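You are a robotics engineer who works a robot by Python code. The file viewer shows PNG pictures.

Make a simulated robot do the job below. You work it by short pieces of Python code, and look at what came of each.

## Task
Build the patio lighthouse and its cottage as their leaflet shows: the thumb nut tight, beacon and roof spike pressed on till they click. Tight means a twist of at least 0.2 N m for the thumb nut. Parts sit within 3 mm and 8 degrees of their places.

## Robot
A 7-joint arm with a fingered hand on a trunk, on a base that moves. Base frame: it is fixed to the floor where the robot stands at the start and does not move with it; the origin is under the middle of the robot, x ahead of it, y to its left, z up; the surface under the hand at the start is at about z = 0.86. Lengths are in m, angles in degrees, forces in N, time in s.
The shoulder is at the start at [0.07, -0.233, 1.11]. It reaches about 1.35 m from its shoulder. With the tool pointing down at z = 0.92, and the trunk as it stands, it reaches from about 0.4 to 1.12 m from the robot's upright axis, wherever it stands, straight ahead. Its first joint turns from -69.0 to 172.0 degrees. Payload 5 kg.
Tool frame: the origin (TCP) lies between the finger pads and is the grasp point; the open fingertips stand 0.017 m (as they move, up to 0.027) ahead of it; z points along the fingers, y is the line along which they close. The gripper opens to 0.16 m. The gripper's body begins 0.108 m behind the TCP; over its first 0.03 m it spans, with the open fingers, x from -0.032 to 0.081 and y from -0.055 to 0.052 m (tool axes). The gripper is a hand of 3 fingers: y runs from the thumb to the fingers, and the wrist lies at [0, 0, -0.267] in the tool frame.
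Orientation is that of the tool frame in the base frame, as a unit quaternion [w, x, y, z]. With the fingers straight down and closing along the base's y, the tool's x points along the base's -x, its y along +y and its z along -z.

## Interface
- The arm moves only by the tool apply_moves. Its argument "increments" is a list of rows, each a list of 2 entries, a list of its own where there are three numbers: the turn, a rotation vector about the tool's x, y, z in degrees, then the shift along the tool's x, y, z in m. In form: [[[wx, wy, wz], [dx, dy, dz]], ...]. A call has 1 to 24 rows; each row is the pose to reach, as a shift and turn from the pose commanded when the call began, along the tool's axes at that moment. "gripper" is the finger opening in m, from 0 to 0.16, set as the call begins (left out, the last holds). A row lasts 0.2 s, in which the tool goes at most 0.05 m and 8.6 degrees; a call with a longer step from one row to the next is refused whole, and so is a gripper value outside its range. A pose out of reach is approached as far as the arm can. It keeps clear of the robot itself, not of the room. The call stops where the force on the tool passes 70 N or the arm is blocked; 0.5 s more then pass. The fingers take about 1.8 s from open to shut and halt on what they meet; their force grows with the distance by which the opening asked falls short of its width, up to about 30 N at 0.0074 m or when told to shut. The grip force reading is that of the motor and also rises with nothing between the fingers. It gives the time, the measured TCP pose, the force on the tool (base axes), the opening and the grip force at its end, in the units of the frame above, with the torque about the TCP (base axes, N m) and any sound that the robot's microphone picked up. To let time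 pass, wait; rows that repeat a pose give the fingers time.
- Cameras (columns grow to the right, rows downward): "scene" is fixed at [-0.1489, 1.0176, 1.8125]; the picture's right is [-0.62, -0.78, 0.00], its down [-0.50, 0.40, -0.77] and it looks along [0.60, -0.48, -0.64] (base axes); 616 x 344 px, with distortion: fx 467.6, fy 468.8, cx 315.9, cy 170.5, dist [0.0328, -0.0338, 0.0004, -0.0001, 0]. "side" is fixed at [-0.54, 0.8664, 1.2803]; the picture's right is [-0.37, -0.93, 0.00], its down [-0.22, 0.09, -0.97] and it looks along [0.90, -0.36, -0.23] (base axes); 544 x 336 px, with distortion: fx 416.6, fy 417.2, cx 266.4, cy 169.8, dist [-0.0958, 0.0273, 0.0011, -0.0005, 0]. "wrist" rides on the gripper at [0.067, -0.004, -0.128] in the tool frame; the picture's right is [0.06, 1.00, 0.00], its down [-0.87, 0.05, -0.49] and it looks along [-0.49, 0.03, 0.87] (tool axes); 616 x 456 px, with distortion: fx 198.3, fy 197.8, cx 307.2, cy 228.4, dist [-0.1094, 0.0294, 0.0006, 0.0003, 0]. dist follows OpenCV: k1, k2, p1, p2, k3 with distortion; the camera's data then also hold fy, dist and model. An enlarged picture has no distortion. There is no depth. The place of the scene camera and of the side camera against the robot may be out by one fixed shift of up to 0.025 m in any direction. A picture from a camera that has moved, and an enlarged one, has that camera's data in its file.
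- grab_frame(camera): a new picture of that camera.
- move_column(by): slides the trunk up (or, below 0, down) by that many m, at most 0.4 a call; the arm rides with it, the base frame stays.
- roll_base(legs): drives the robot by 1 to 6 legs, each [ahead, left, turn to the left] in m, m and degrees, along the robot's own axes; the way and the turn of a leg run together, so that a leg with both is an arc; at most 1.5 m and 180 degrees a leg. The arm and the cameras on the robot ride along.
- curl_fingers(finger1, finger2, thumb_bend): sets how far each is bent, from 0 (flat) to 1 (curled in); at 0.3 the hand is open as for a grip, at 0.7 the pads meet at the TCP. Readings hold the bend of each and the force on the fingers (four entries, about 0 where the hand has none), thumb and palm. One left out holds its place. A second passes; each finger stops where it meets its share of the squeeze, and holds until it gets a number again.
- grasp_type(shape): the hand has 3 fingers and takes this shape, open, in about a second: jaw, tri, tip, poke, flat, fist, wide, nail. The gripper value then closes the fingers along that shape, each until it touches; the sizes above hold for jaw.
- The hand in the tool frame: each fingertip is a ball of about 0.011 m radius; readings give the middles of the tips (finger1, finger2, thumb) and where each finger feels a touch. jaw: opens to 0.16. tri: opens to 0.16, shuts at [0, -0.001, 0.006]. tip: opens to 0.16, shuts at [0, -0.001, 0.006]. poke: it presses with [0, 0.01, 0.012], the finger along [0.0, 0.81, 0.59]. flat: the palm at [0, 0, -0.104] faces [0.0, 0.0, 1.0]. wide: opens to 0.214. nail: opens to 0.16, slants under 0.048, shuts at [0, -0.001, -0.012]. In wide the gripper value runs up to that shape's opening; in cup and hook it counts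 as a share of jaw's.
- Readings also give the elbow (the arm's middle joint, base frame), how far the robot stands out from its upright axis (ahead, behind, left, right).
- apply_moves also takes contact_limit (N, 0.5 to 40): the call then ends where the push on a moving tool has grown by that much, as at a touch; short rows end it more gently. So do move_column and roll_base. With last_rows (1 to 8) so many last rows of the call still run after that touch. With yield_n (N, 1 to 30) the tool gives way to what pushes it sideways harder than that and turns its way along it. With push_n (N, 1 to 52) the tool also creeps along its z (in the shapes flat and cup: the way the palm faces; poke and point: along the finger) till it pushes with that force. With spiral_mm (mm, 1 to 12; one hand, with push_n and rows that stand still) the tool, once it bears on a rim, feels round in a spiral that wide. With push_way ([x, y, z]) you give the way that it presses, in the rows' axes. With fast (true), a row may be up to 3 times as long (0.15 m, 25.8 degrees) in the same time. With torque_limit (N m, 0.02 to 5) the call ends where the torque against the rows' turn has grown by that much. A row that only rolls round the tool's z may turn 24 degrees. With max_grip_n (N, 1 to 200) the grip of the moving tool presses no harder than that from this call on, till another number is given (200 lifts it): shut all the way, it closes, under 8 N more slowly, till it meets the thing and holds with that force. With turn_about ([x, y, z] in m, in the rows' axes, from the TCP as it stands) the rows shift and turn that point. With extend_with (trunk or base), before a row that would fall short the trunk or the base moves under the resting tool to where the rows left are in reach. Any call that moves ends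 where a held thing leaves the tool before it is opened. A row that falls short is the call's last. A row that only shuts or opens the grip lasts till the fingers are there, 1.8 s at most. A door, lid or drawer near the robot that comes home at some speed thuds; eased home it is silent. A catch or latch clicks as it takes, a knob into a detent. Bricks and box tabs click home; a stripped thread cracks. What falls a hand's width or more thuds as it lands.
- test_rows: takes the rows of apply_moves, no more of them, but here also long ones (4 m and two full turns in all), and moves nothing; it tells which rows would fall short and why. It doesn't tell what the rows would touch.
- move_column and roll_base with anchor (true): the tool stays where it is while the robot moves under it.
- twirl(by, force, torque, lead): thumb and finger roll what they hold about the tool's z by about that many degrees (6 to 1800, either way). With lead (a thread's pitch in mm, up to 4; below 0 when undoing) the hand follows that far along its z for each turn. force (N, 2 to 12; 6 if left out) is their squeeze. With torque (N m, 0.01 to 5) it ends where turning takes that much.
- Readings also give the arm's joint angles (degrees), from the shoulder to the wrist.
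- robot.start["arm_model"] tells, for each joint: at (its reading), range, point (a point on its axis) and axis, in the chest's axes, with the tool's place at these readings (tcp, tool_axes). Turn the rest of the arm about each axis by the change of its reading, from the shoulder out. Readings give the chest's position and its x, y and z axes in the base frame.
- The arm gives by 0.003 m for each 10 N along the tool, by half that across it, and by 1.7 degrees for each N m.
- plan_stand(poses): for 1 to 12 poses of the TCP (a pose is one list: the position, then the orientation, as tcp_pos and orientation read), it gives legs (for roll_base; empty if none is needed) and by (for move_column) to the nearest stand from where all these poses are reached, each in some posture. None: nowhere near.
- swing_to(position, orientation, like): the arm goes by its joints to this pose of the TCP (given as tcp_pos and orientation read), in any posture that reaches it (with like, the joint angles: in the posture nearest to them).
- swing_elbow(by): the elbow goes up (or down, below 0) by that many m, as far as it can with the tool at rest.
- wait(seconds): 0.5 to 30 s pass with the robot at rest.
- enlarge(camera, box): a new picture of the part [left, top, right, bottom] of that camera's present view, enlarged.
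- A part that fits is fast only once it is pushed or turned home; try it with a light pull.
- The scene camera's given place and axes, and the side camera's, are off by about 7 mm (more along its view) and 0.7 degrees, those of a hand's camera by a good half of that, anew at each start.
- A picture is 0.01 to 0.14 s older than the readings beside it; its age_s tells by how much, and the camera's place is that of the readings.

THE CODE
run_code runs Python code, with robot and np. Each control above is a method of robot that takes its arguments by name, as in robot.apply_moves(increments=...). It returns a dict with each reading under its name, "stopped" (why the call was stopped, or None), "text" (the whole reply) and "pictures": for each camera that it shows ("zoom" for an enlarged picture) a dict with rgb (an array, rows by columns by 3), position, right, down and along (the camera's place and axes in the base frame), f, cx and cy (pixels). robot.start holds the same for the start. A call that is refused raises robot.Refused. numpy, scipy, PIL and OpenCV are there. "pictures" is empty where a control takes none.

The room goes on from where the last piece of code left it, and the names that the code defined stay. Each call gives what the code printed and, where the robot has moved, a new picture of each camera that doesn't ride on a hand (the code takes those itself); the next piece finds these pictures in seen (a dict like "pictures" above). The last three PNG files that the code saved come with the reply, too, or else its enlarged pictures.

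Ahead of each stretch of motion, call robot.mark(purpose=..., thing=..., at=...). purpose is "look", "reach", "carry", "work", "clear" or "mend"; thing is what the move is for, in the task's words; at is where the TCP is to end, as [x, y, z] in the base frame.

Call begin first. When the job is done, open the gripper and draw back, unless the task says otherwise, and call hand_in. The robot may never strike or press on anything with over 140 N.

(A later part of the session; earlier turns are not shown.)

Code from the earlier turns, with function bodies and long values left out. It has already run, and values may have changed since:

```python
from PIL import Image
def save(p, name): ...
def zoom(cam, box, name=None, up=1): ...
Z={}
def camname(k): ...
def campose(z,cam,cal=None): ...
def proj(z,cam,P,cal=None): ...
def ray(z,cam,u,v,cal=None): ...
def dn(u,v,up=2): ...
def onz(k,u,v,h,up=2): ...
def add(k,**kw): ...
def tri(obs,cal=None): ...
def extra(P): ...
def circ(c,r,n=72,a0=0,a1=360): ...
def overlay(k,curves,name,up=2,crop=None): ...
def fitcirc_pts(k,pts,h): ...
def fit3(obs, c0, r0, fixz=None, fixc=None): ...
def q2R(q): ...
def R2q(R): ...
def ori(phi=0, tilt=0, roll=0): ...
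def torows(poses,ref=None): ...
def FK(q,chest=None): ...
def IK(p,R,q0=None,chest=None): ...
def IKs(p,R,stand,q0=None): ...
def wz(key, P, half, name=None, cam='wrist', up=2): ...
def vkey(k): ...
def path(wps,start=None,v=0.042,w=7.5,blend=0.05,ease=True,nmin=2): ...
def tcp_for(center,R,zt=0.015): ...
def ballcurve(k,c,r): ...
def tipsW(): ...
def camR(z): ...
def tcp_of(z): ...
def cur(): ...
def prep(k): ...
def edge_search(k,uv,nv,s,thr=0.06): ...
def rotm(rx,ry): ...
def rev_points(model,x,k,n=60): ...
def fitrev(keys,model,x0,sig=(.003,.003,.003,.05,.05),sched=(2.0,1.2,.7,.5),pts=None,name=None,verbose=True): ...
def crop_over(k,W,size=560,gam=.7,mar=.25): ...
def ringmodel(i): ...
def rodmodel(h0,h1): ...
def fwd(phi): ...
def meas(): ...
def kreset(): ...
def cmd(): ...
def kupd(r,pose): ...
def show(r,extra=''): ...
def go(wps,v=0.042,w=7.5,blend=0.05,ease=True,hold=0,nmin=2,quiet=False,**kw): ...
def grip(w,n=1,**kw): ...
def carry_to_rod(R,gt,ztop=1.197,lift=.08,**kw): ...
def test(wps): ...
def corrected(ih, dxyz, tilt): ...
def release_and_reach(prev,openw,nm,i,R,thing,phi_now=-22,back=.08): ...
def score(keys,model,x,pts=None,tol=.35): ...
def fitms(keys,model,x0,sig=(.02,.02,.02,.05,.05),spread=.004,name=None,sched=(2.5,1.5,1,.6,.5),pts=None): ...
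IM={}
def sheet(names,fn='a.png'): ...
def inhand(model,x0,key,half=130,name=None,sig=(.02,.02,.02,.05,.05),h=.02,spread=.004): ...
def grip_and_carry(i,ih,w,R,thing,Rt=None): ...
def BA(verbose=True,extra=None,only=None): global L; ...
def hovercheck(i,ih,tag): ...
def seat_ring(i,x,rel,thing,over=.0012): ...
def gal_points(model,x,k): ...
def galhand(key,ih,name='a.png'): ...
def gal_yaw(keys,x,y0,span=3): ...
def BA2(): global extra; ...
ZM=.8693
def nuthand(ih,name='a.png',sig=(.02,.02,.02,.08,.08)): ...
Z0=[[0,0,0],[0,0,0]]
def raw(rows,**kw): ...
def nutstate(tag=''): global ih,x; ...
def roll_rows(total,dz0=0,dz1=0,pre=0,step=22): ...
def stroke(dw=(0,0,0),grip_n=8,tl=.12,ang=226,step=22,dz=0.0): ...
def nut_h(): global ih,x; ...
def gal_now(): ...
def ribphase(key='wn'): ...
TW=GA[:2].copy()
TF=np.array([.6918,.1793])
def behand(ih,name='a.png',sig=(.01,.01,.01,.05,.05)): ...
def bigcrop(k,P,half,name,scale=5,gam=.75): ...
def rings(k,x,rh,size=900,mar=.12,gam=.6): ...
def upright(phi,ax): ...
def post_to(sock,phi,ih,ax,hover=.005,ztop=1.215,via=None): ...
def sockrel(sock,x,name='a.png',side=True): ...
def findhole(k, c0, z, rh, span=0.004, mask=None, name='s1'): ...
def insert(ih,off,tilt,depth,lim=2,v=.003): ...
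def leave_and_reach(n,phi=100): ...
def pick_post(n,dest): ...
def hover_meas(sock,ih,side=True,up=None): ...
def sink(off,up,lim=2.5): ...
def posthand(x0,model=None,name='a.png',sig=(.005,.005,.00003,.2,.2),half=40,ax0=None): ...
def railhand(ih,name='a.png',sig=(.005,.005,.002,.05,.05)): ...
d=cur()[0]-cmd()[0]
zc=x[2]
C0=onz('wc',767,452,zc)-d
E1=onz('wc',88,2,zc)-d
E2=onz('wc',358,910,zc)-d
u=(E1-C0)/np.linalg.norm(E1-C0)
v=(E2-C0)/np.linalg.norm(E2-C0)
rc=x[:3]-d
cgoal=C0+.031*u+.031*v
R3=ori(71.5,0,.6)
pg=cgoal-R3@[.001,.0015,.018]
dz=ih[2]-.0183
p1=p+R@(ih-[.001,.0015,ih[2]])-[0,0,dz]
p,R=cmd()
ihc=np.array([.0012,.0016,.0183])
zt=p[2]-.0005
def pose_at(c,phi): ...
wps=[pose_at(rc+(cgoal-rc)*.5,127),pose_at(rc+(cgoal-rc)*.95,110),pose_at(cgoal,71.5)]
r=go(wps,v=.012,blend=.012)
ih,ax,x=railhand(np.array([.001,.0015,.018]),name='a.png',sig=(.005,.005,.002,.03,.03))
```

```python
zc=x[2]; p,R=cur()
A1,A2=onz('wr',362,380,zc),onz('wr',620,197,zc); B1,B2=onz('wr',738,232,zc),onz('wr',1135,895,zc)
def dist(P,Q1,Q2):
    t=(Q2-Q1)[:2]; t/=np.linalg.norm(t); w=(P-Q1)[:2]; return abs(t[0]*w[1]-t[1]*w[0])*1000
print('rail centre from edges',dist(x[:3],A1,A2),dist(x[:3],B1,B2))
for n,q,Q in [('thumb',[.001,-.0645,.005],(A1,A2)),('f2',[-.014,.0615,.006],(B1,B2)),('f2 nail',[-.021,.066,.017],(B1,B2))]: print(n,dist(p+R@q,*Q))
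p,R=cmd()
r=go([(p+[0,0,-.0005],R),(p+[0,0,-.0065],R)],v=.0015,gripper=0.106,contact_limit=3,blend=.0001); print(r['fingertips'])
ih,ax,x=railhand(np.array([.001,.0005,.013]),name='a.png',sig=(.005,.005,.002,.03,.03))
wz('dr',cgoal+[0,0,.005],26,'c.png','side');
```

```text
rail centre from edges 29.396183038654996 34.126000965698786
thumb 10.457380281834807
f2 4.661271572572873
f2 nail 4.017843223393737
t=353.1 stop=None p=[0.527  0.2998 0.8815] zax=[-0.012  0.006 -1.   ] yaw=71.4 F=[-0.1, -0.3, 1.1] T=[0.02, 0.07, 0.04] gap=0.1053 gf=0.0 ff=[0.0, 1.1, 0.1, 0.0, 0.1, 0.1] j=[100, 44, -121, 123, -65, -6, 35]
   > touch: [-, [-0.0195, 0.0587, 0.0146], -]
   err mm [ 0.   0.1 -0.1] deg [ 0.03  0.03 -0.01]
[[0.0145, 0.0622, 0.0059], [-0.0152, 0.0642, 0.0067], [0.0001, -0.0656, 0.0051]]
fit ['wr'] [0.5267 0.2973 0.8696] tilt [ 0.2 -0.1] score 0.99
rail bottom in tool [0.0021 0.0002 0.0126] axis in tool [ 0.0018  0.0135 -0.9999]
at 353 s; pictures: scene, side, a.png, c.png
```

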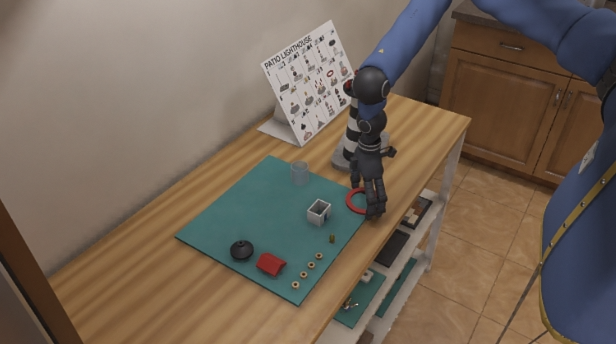

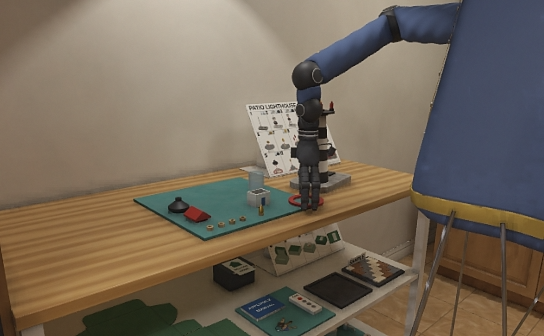

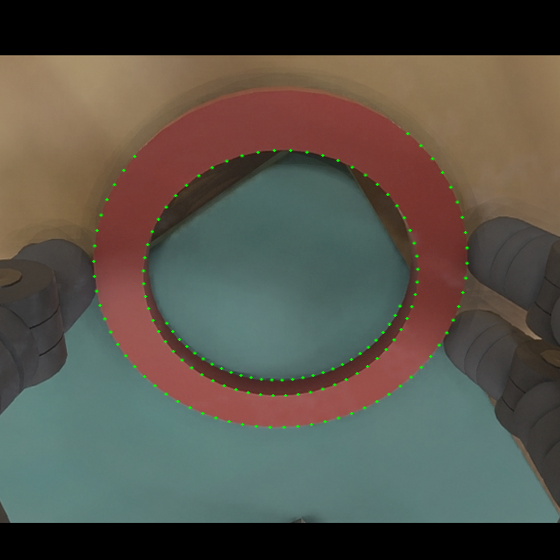

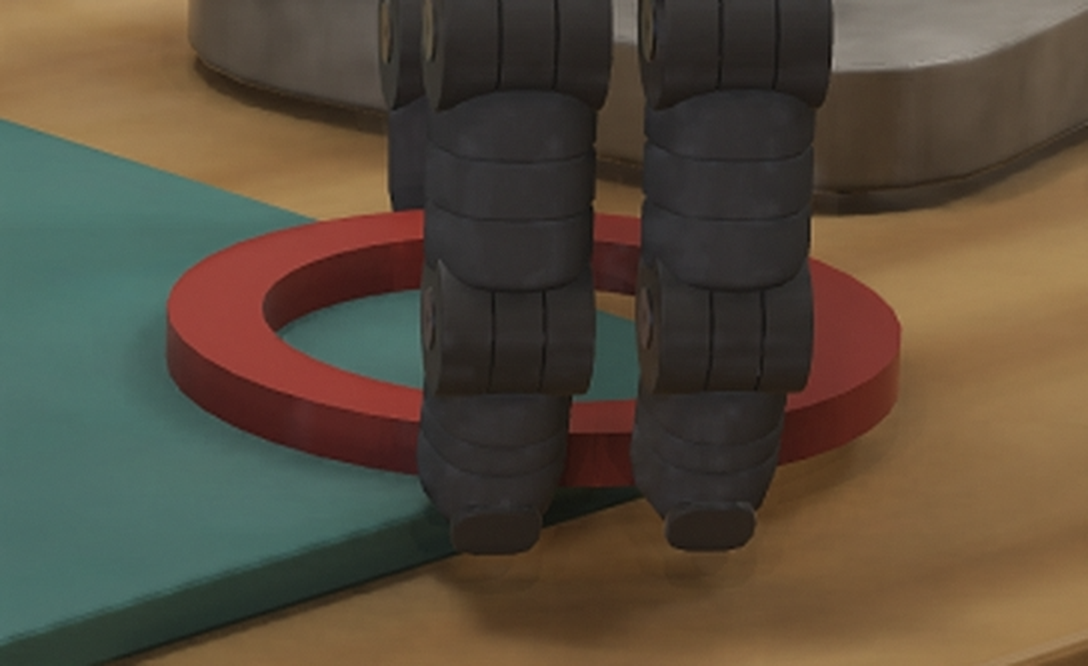

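```python
p,R=cmd()
r=go([(p-.0025*u,R)],v=.002,gripper=0.0975,hold=3,max_grip_n=12); print(r['fingertips'])
ih,ax,x=railhand(np.array([.001,.0005,.0126]),name='a.png',sig=(.005,.005,.002,.03,.03))
```

```text
t=354.6 stop=None p=[0.5241 0.2987 0.8813] zax=[-0.01   0.005 -1.   ] yaw=71.4 F=[-0.13, -0.32, 1.32] T=[-0.02, -0.02, 0.04] gap=0.1 gf=11.2 ff=[6.1, 4.8, 0.1, 0.1, 10.2, 0.1] j=[100, 44, -121, 124, -65, -6, 36]
   > touch: [[0.0144, 0.0532, 0.0069], [-0.0139, 0.0524, 0.0074], [0.0012, -0.0519, 0.005]]
   err mm [-0.1 -0.  -0.1] deg [ 0.01  0.   -0.01]
[[0.015, 0.061, 0.0059], [-0.0152, 0.0609, 0.0062], [0.0004, -0.0605, 0.0047]]
fit ['wr'] [0.5222 0.2964 0.8686] tilt [0.2 0. ] score 0.96
rail bottom in tool [0.0023 0.0016 0.0124] axis in tool [ 0.0024  0.011  -0.9999]
at 355 s; pictures: scene, side, a.png
```

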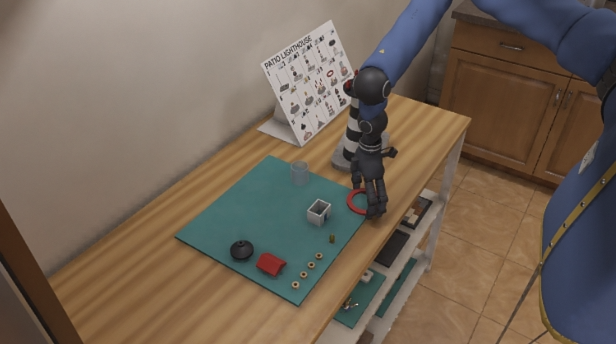

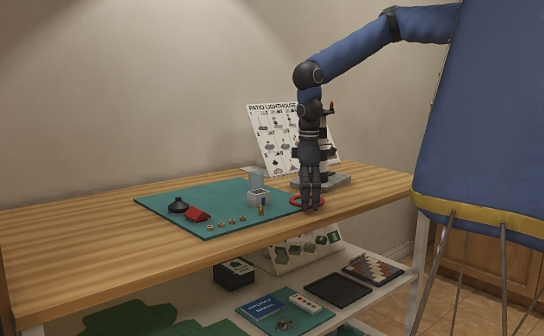

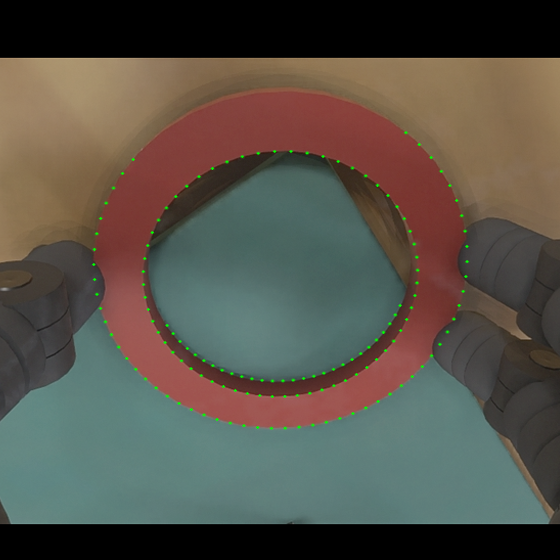

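```python
p,R=cmd()
robot.mark(purpose='carry',thing='rail',at=[float(TW[0]),float(TW[1]),1.167])
r=go([(p+[0,0,.025],R)],v=.008); print(r['fingertips'])
ih,ax,x=railhand(ih)
wz('dr',x[:3],26,'b.png','side');
```

```text
t=356.3 stop=None p=[0.5253 0.299  0.9061] zax=[-0.009  0.005 -1.   ] yaw=71.4 F=[0.1, 0.6, -0.2] T=[-0.04, 0.01, 0.03] gap=0.0998 gf=9.3 ff=[5.2, 3.6, 0.0, 0.1, 8.9, 0.0] j=[102, 44, -120, 125, -67, -5, 36]
   > touch: [[0.0139, 0.0528, 0.0063], [-0.0127, 0.052, 0.0061], [0.0007, -0.0523, 0.0045]]
   err mm [ 0.2  0.1 -0.1] deg [ 0.   -0.01 -0.01]
[[0.015, 0.061, 0.0059], [-0.0152, 0.0609, 0.0062], [-0.0005, -0.0616, 0.0045]]
fit ['wr'] [0.5231 0.2974 0.8943] tilt [0.1 0. ] score 0.94
rail bottom in tool [0.0023 0.0015 0.0125] axis in tool [ 0.0015  0.0089 -1.    ]
at 356 s; pictures: scene, side, a.png, b.png
```

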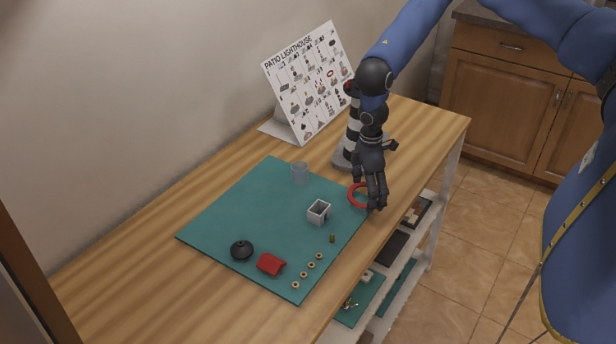

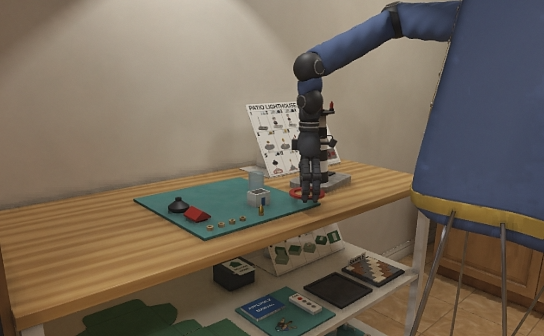

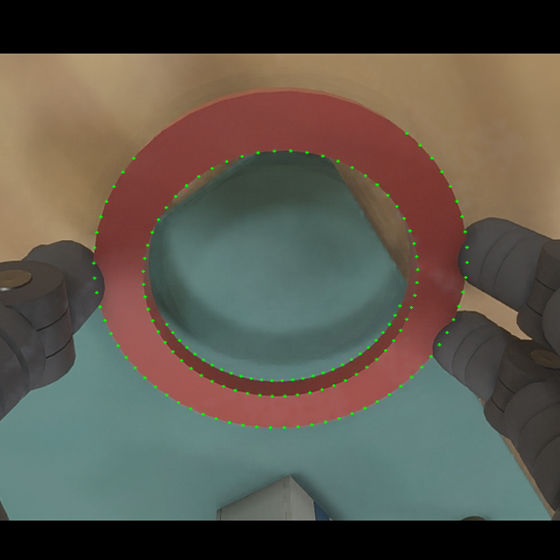

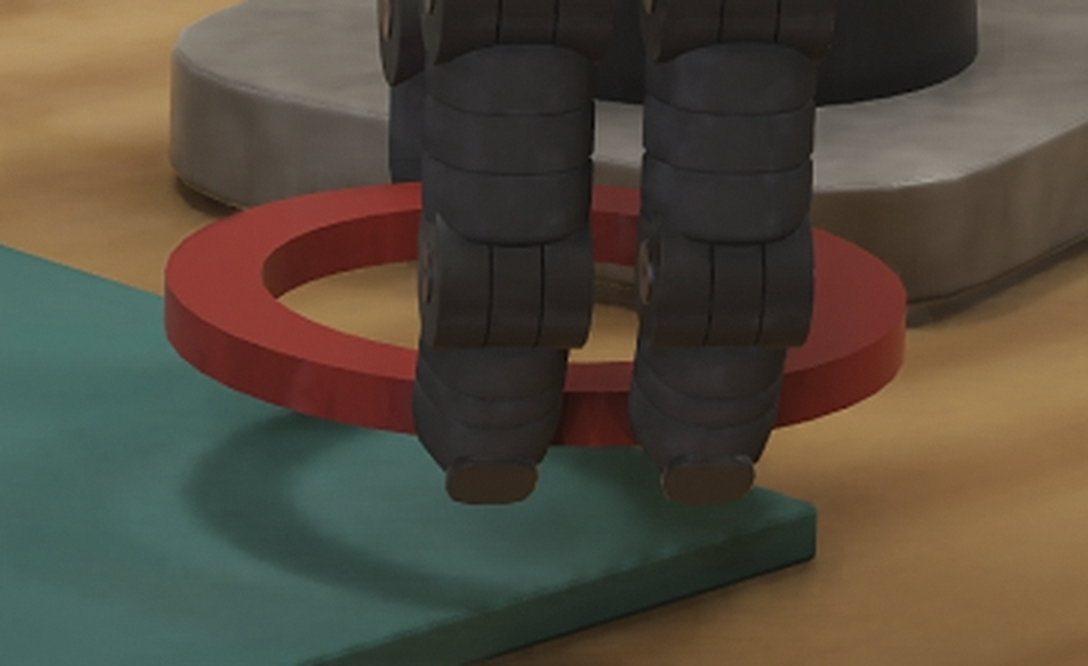

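```python
TC=np.array([0.692,0.1772]); ZP=1.1595
R4=upright(115,ax); t=np.r_[TC,ZP+.006]-R4@ih; p,R=cmd()
r=go([(np.r_[p[:2],1.21],ori(100,0,.6)),(np.r_[t[:2],1.21],R4),(t,R4)],v=.035,blend=.045)
ih,ax,x=railhand(ih,name='s0'); Image.fromarray(Z['wr']['rgb']).resize((1232,912),Image.LANCZOS).save('a.png')
wz('dr',np.r_[TF,1.155],24,'b.png','side'); wz('sr',np.r_[TF,1.155],30,'c.png','scene');
```

```text
t=360.7 stop=None p=[0.6936 0.1811 1.1773] zax=[-0.006 -0.01  -1.   ] yaw=115.1 F=[-0.8, -0.1, -0.7] T=[0.0, 0.01, -0.02] gap=0.0994 gf=9.1 ff=[5.1, 3.5, 0.0, 0.1, 8.6, 0.0] j=[138, 52, -135, 112, -76, 24, -32]
   > touch: [[0.0128, 0.0527, 0.0055], [-0.013, 0.0522, 0.0066], [0.0007, -0.0521, 0.0045]]
   err mm [ 0.6  0.7 -0.4] deg [-0.08 -0.02  0.02]
fit ['wr'] [0.6935 0.177  1.1647] tilt [-0.  -0.1] score 0.93
rail bottom in tool [0.0022 0.0014 0.0126] axis in tool [ 0.0054  0.0103 -0.9999]
at 361 s; pictures: scene, side, a.png, b.png, c.png
```

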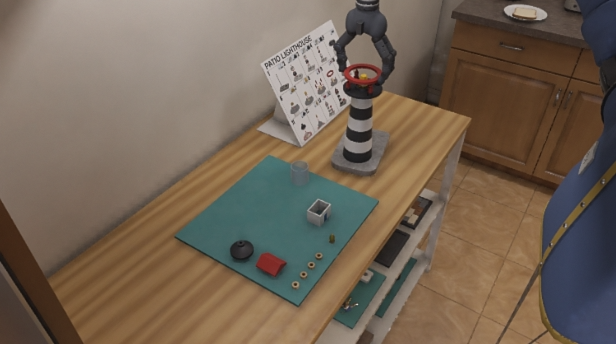

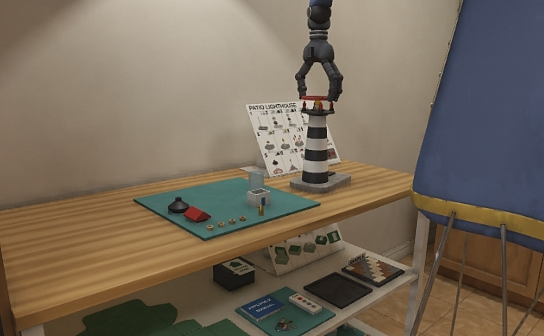

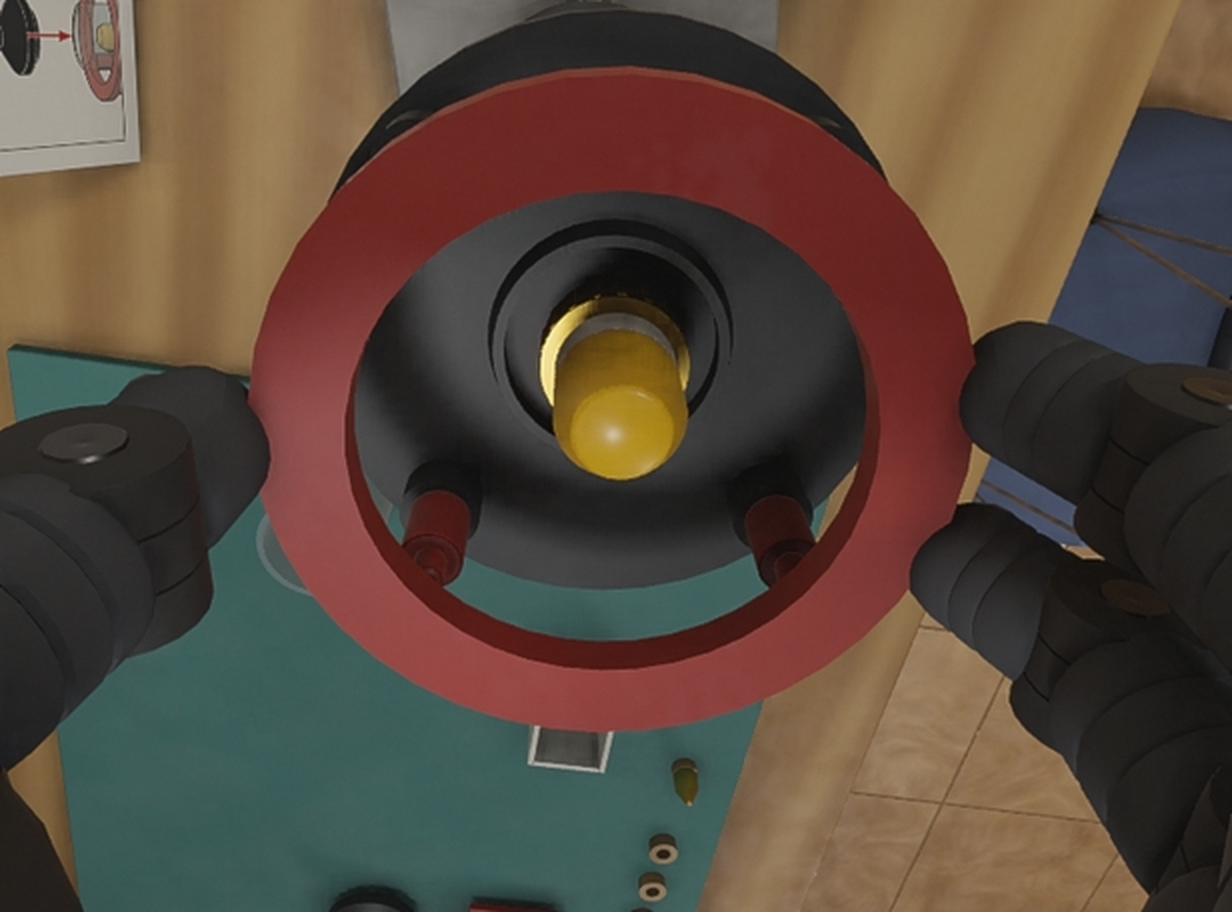

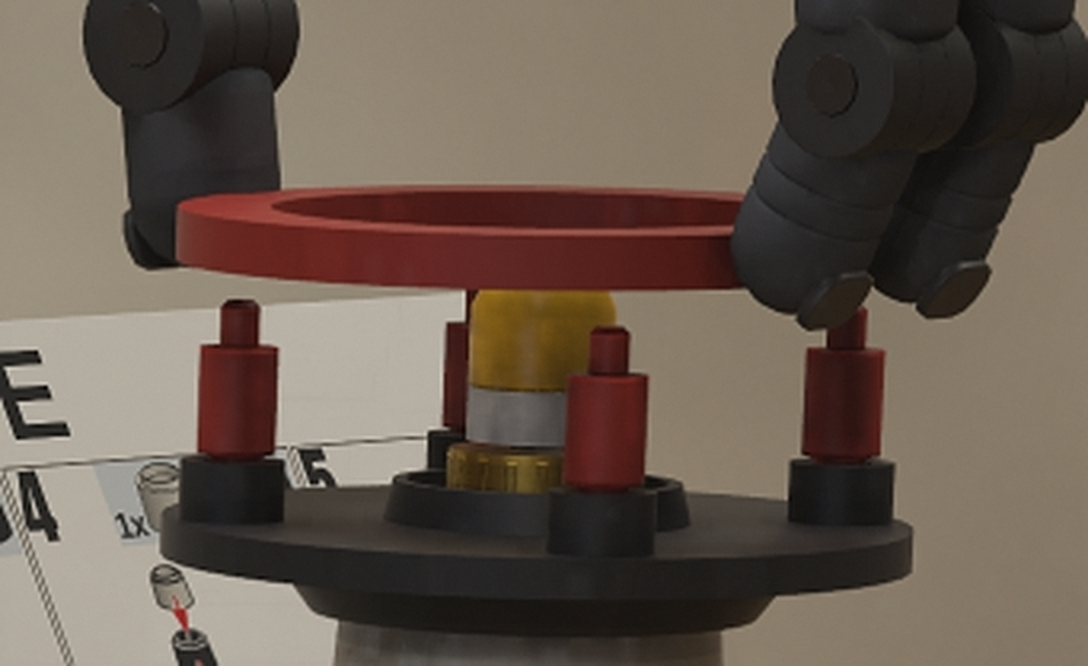

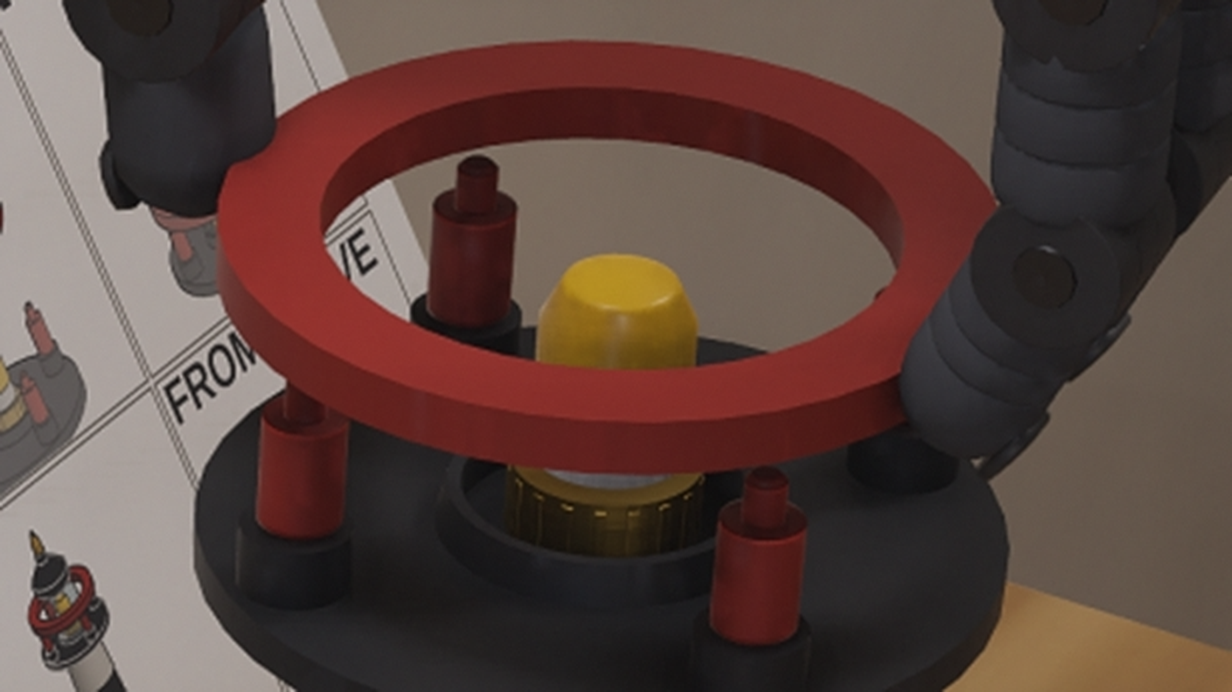

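```python
RLf=[('c',.0535,.0083,'all'),('c',.0396,.0083,'all'),('c',.0535,0,'near'),('c',.0396,0,(110,250),'s'),('s',.0535,0,.0535,.0083)]
xf=fitms(['dr','sr'],RLf,np.r_[TF,1.165],sig=(.005,.005,.005,.03,.03),spread=.002,sched=(1.5,1,.5,.3),name='s1')
def posts_pts(model,x,k):
    P=[];T=[]; Rm=rotm(x[3],x[4])
    for a in model['angles'][k[0]]:
        o=model['r']*np.array([np.cos(np.radians(a)),np.sin(np.radians(a)),0]); xx=np.r_[x[:3]+Rm@o,x[3:]]
        p,t=rev_points(model['rev'],xx,k,n=20); P.append(p+o); T.append(t)
    return np.vstack(P),np.vstack(T)
PS={'r':.0466,'angles':{'d':[72.3,162.3,252.3],'s':[-17.7,72.3,162.3],'w':[72.3,162.3]},'rev':[('s',.00595,-.021,.00595,-.0075),('s',.00295,-.006,.00295,-.0015,'ds'),('c',.00595,-.0227,(-60,60)),('c',.00595,-.0074,(120,150),'ds'),('c',.00595,-.0074,(210,240),'ds')]}
xp=fitms(['dr','sr'],PS,np.r_[TF,ZP],sig=(.005,.005,.005,.002,.002),spread=.002,sched=(1.5,1,.5,.3),name='s2',pts=posts_pts)
print('fixed: rail - pins',((xf[:3]-xp[:3])*1000).round(1))
Image.fromarray(np.vstack([IM['s1'],IM['s2']])).save('a.png')
xw=fitms(['wr'],[('c',.0196,.006,(-130,130)),('c',.0561,0,(-35,35)),('c',.0561,0,(160,200))],np.r_[x[:2],x[2]-(xf[2]-xp[2])-(ZP-1.1277)],sig=(.004,.004,.0003,.001,.001),spread=.002,sched=(1.5,1,.5,.3),name='s3')
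print('wrist: rail - gallery',((x[:3]-xw[:3])*1000).round(1)); sheet(['s0','s3'],'b.png')
```

```text
fit ['dr', 'sr'] [0.6932 0.1812 1.1655] tilt [-0.6 -0.1] score 0.7
fit ['dr', 'sr'] [0.6923 0.179  1.1602] tilt [-0.  0.] score 0.77
fixed: rail - pins [0.9 2.2 5.3]
fit ['wr'] [0.6932 0.1748 1.1277] tilt [0. 0.] score 0.93
wrist: rail - gallery [ 0.3  2.2 37. ]
at 361 s; pictures: a.png, b.png
```

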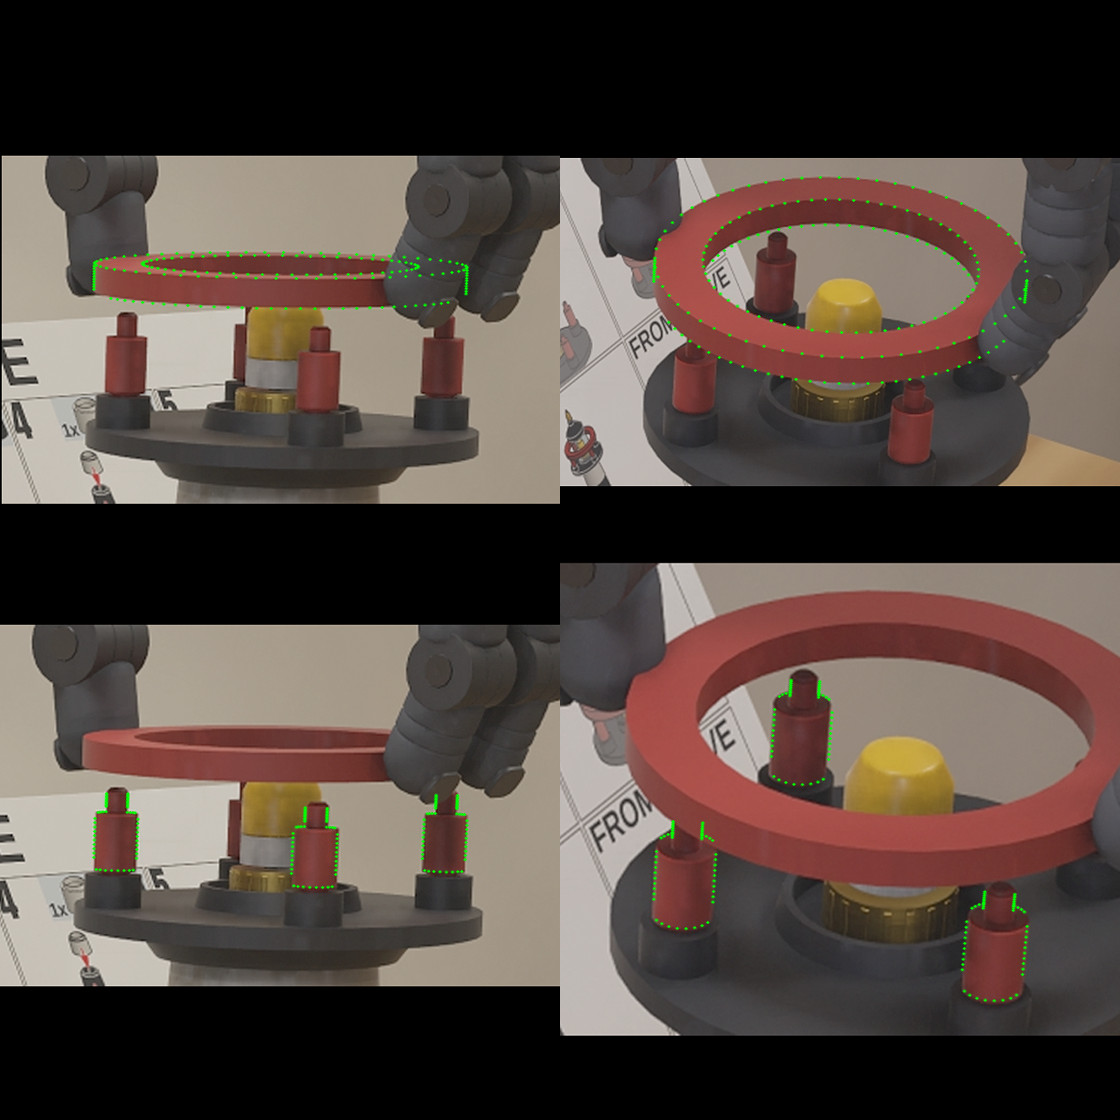

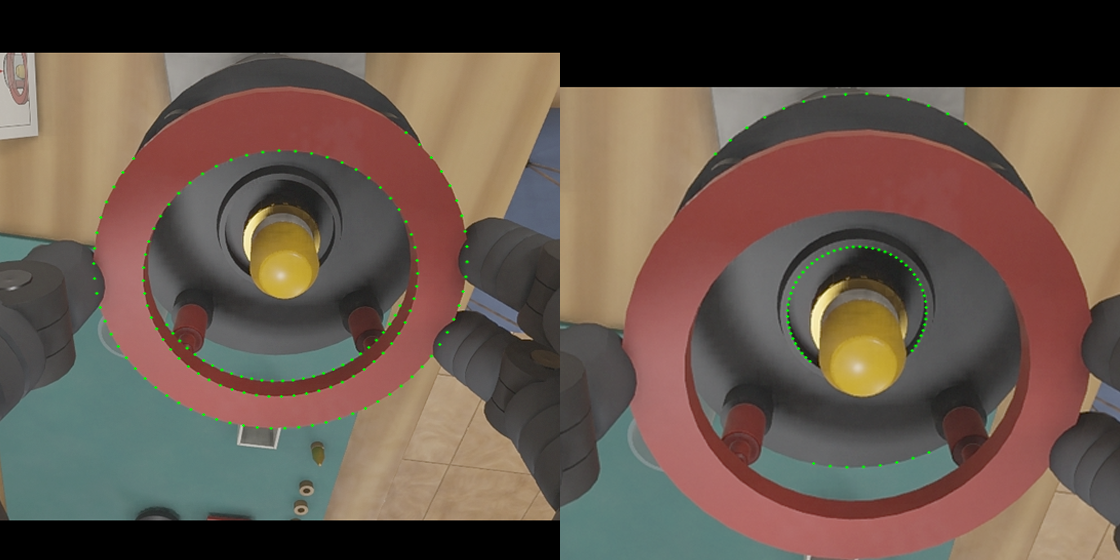

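```python
p,R=cmd(); d=np.array([-.0006,-.0022,0])
r=go([(p+d+[0,0,-.001],R),(p+d+[0,0,-.004],R),(p+d+[0,0,-.0135],R)],v=.0025,blend=.0005,contact_limit=2); print('down',(p[2]-cmd()[0][2])*1000)
def railcheck():
    global xf,xp
    wz('dr',np.r_[TF,1.155],24,'b.png','side'); wz('sr',np.r_[TF,1.155],30,'c.png','scene')
    xf=fitms(['dr','sr'],RLf,np.r_[xp[:2],cmd()[0][2]-.0125],sig=(.005,.005,.005,.03,.03),spread=.002,sched=(1.5,1,.5,.3),name='s1')
    print('fixed: rail - pins',((xf[:3]-xp[:3])*1000).round(1))
railcheck()
```

```text
t=362.8 stop=stopped in row 8: the force on the tool changed by as much as was asked; the commanded pose now lies on the row's line, as far along as the tool got p=[0.6924 0.1781 1.1684] zax=[-0.006 -0.01  -1.   ] yaw=115.1 F=[-0.8, -0.2, 0.0] T=[0.0, -0.03, 0.0] gap=0.0992 gf=8.8 ff=[5.3, 3.6, 0.0, 0.0, 8.9, 0.1] j=[137, 52, -134, 113, -76, 22, -32]
   > touch: [[0.014, 0.0529, 0.0065], [-0.0126, 0.0523, 0.006], [0.001, -0.0524, 0.0051]]
   > stopped in row 8: the force on the tool changed by as much as was asked; the commanded pose now lies on the row's line, as far along as the tool got
   err mm [-0.1 -0.3  4.3] deg [-0.19 -0.06  0.06]
down 9.19631154055045
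fit ['dr', 'sr'] [0.6922 0.1785 1.1557] tilt [-0.1 -0. ] score 0.73
fixed: rail - pins [-0.1 -0.5 -4.5]
at 363 s; pictures: scene, side, b.png, c.png
```

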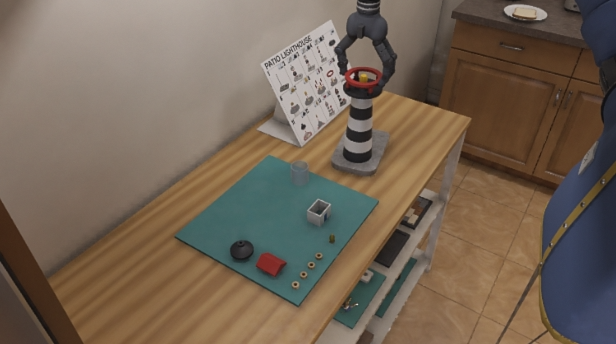

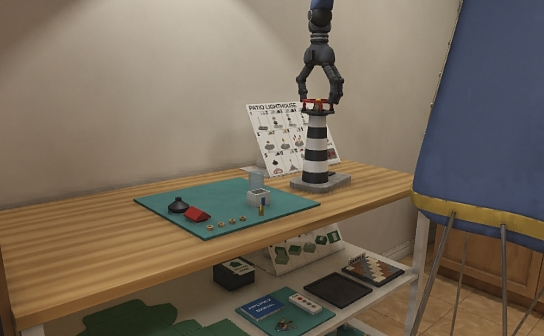

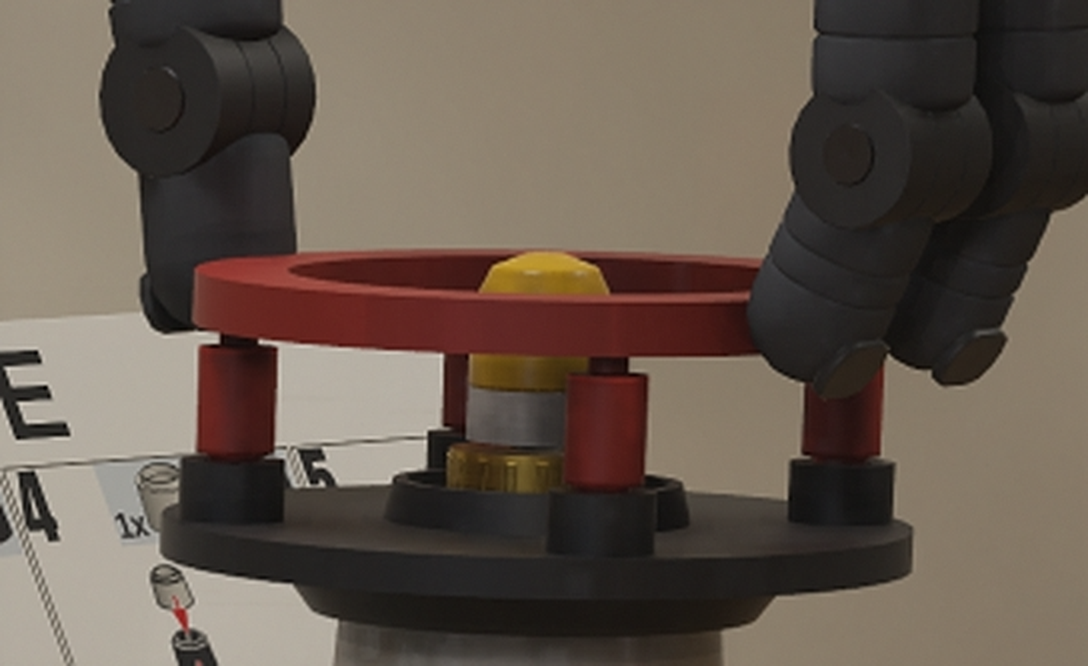

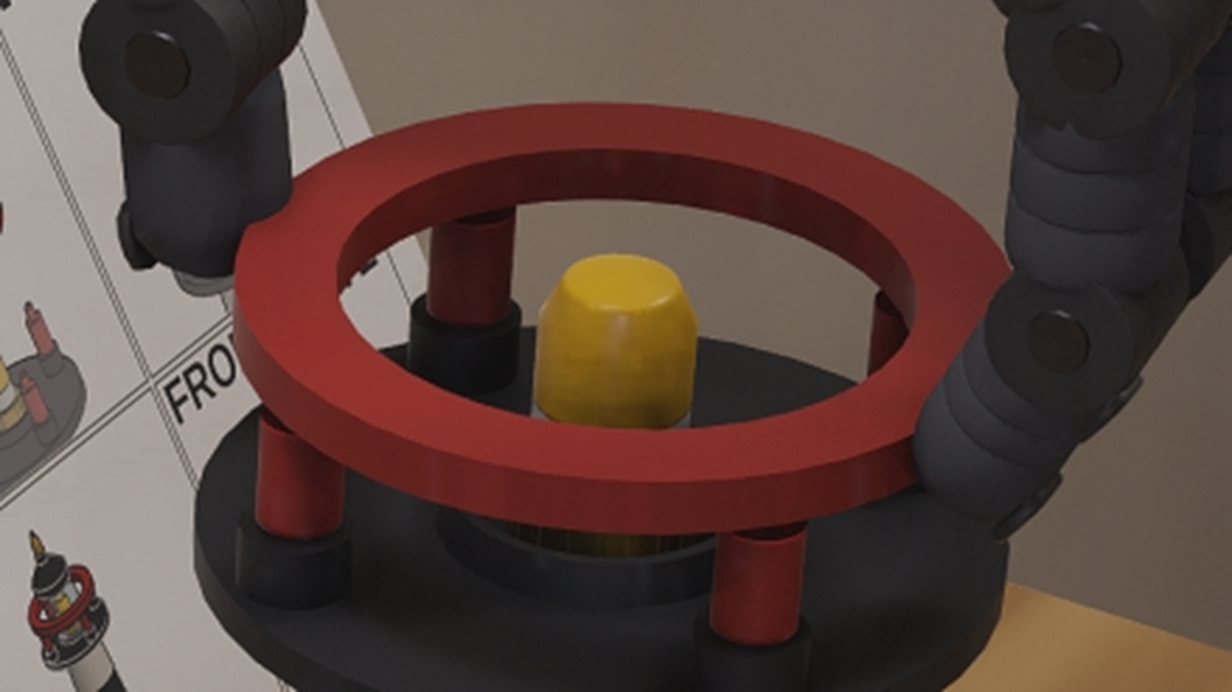

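```python
p,R=cmd(); robot.mark(purpose='work',thing='rail',at=[float(a) for a in p+[0,0,-.002]])
r=raw([Z0]*4,push_n=4); print('down',(p[2]-cmd()[0][2])*1000); railcheck()
```

```text
t=364.1 stop=None p=[0.692  0.1794 1.168 ] zax=[-0.007 -0.01  -1.   ] yaw=115.0 F=[0.03, -0.21, 3.23] T=[-0.01, -0.01, -0.05] gap=0.0993 gf=9.1 ff=[5.9, 4.2, 0.0, 0.1, 9.9, 0.1] j=[137, 52, -134, 113, -76, 22, -32]
   > touch: [[0.0144, 0.0527, 0.0059], [-0.0132, 0.0519, 0.0064], [0.0017, -0.0531, 0.0055]]
down 0.40417098653500183
fit ['dr', 'sr'] [0.6918 0.179  1.1557] tilt [-0.2  0. ] score 0.73
fixed: rail - pins [-0.5  0.  -4.5]
at 364 s; pictures: scene, side, b.png, c.png
```

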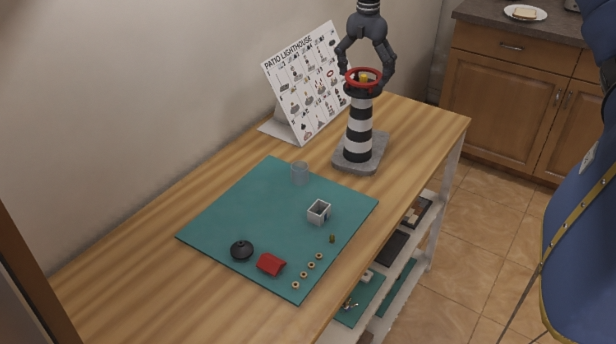

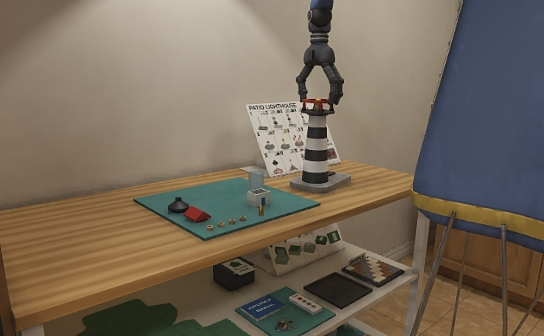

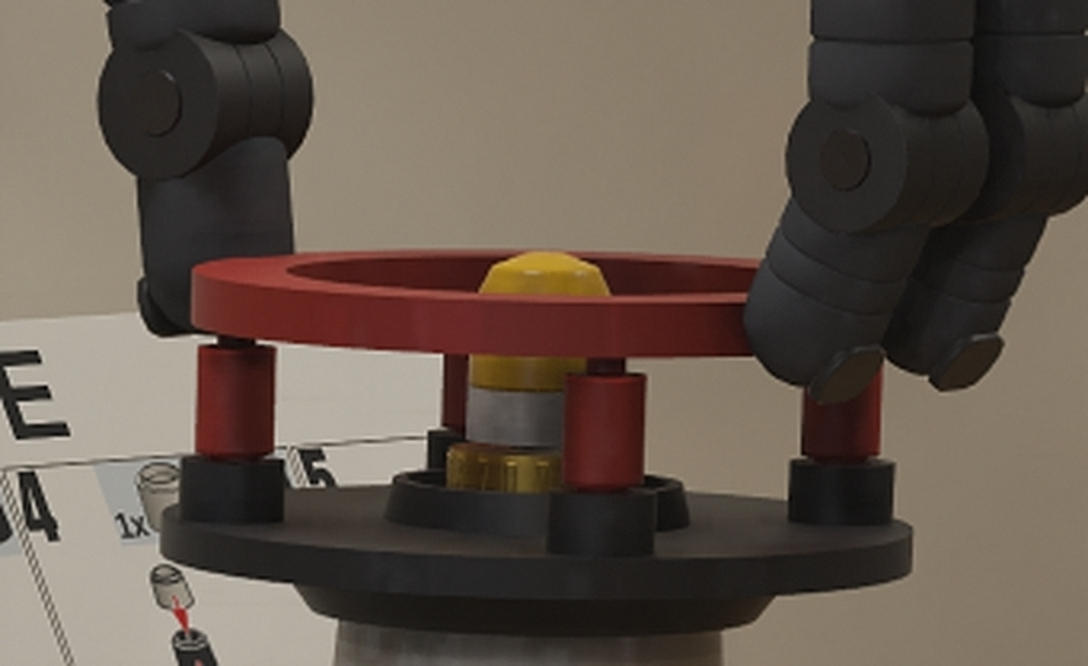

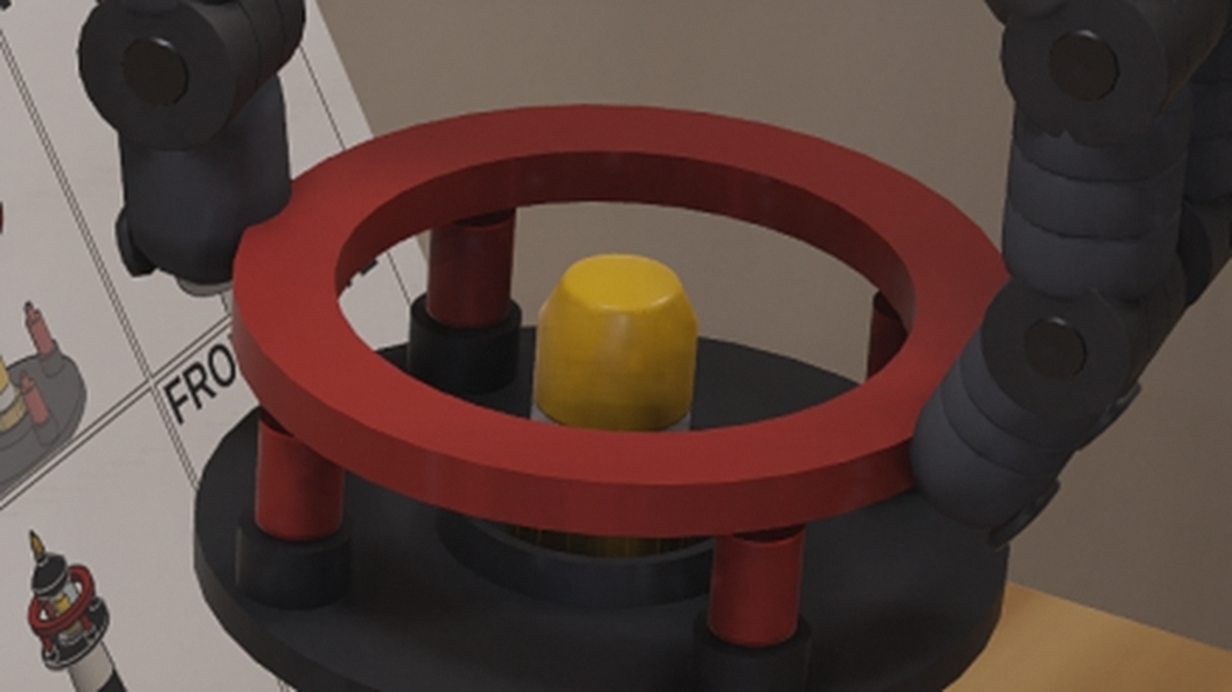

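```python
wz('dg',[0.7163,0.391,0.897],20,'a.png','side'); wz('sg',[0.7163,0.391,0.897],24,'b.png','scene'); wz('dk',[0.5785,0.6767,0.888],18,'c.png','side');
```

```text
at 364 s; pictures: a.png, b.png, c.png
```

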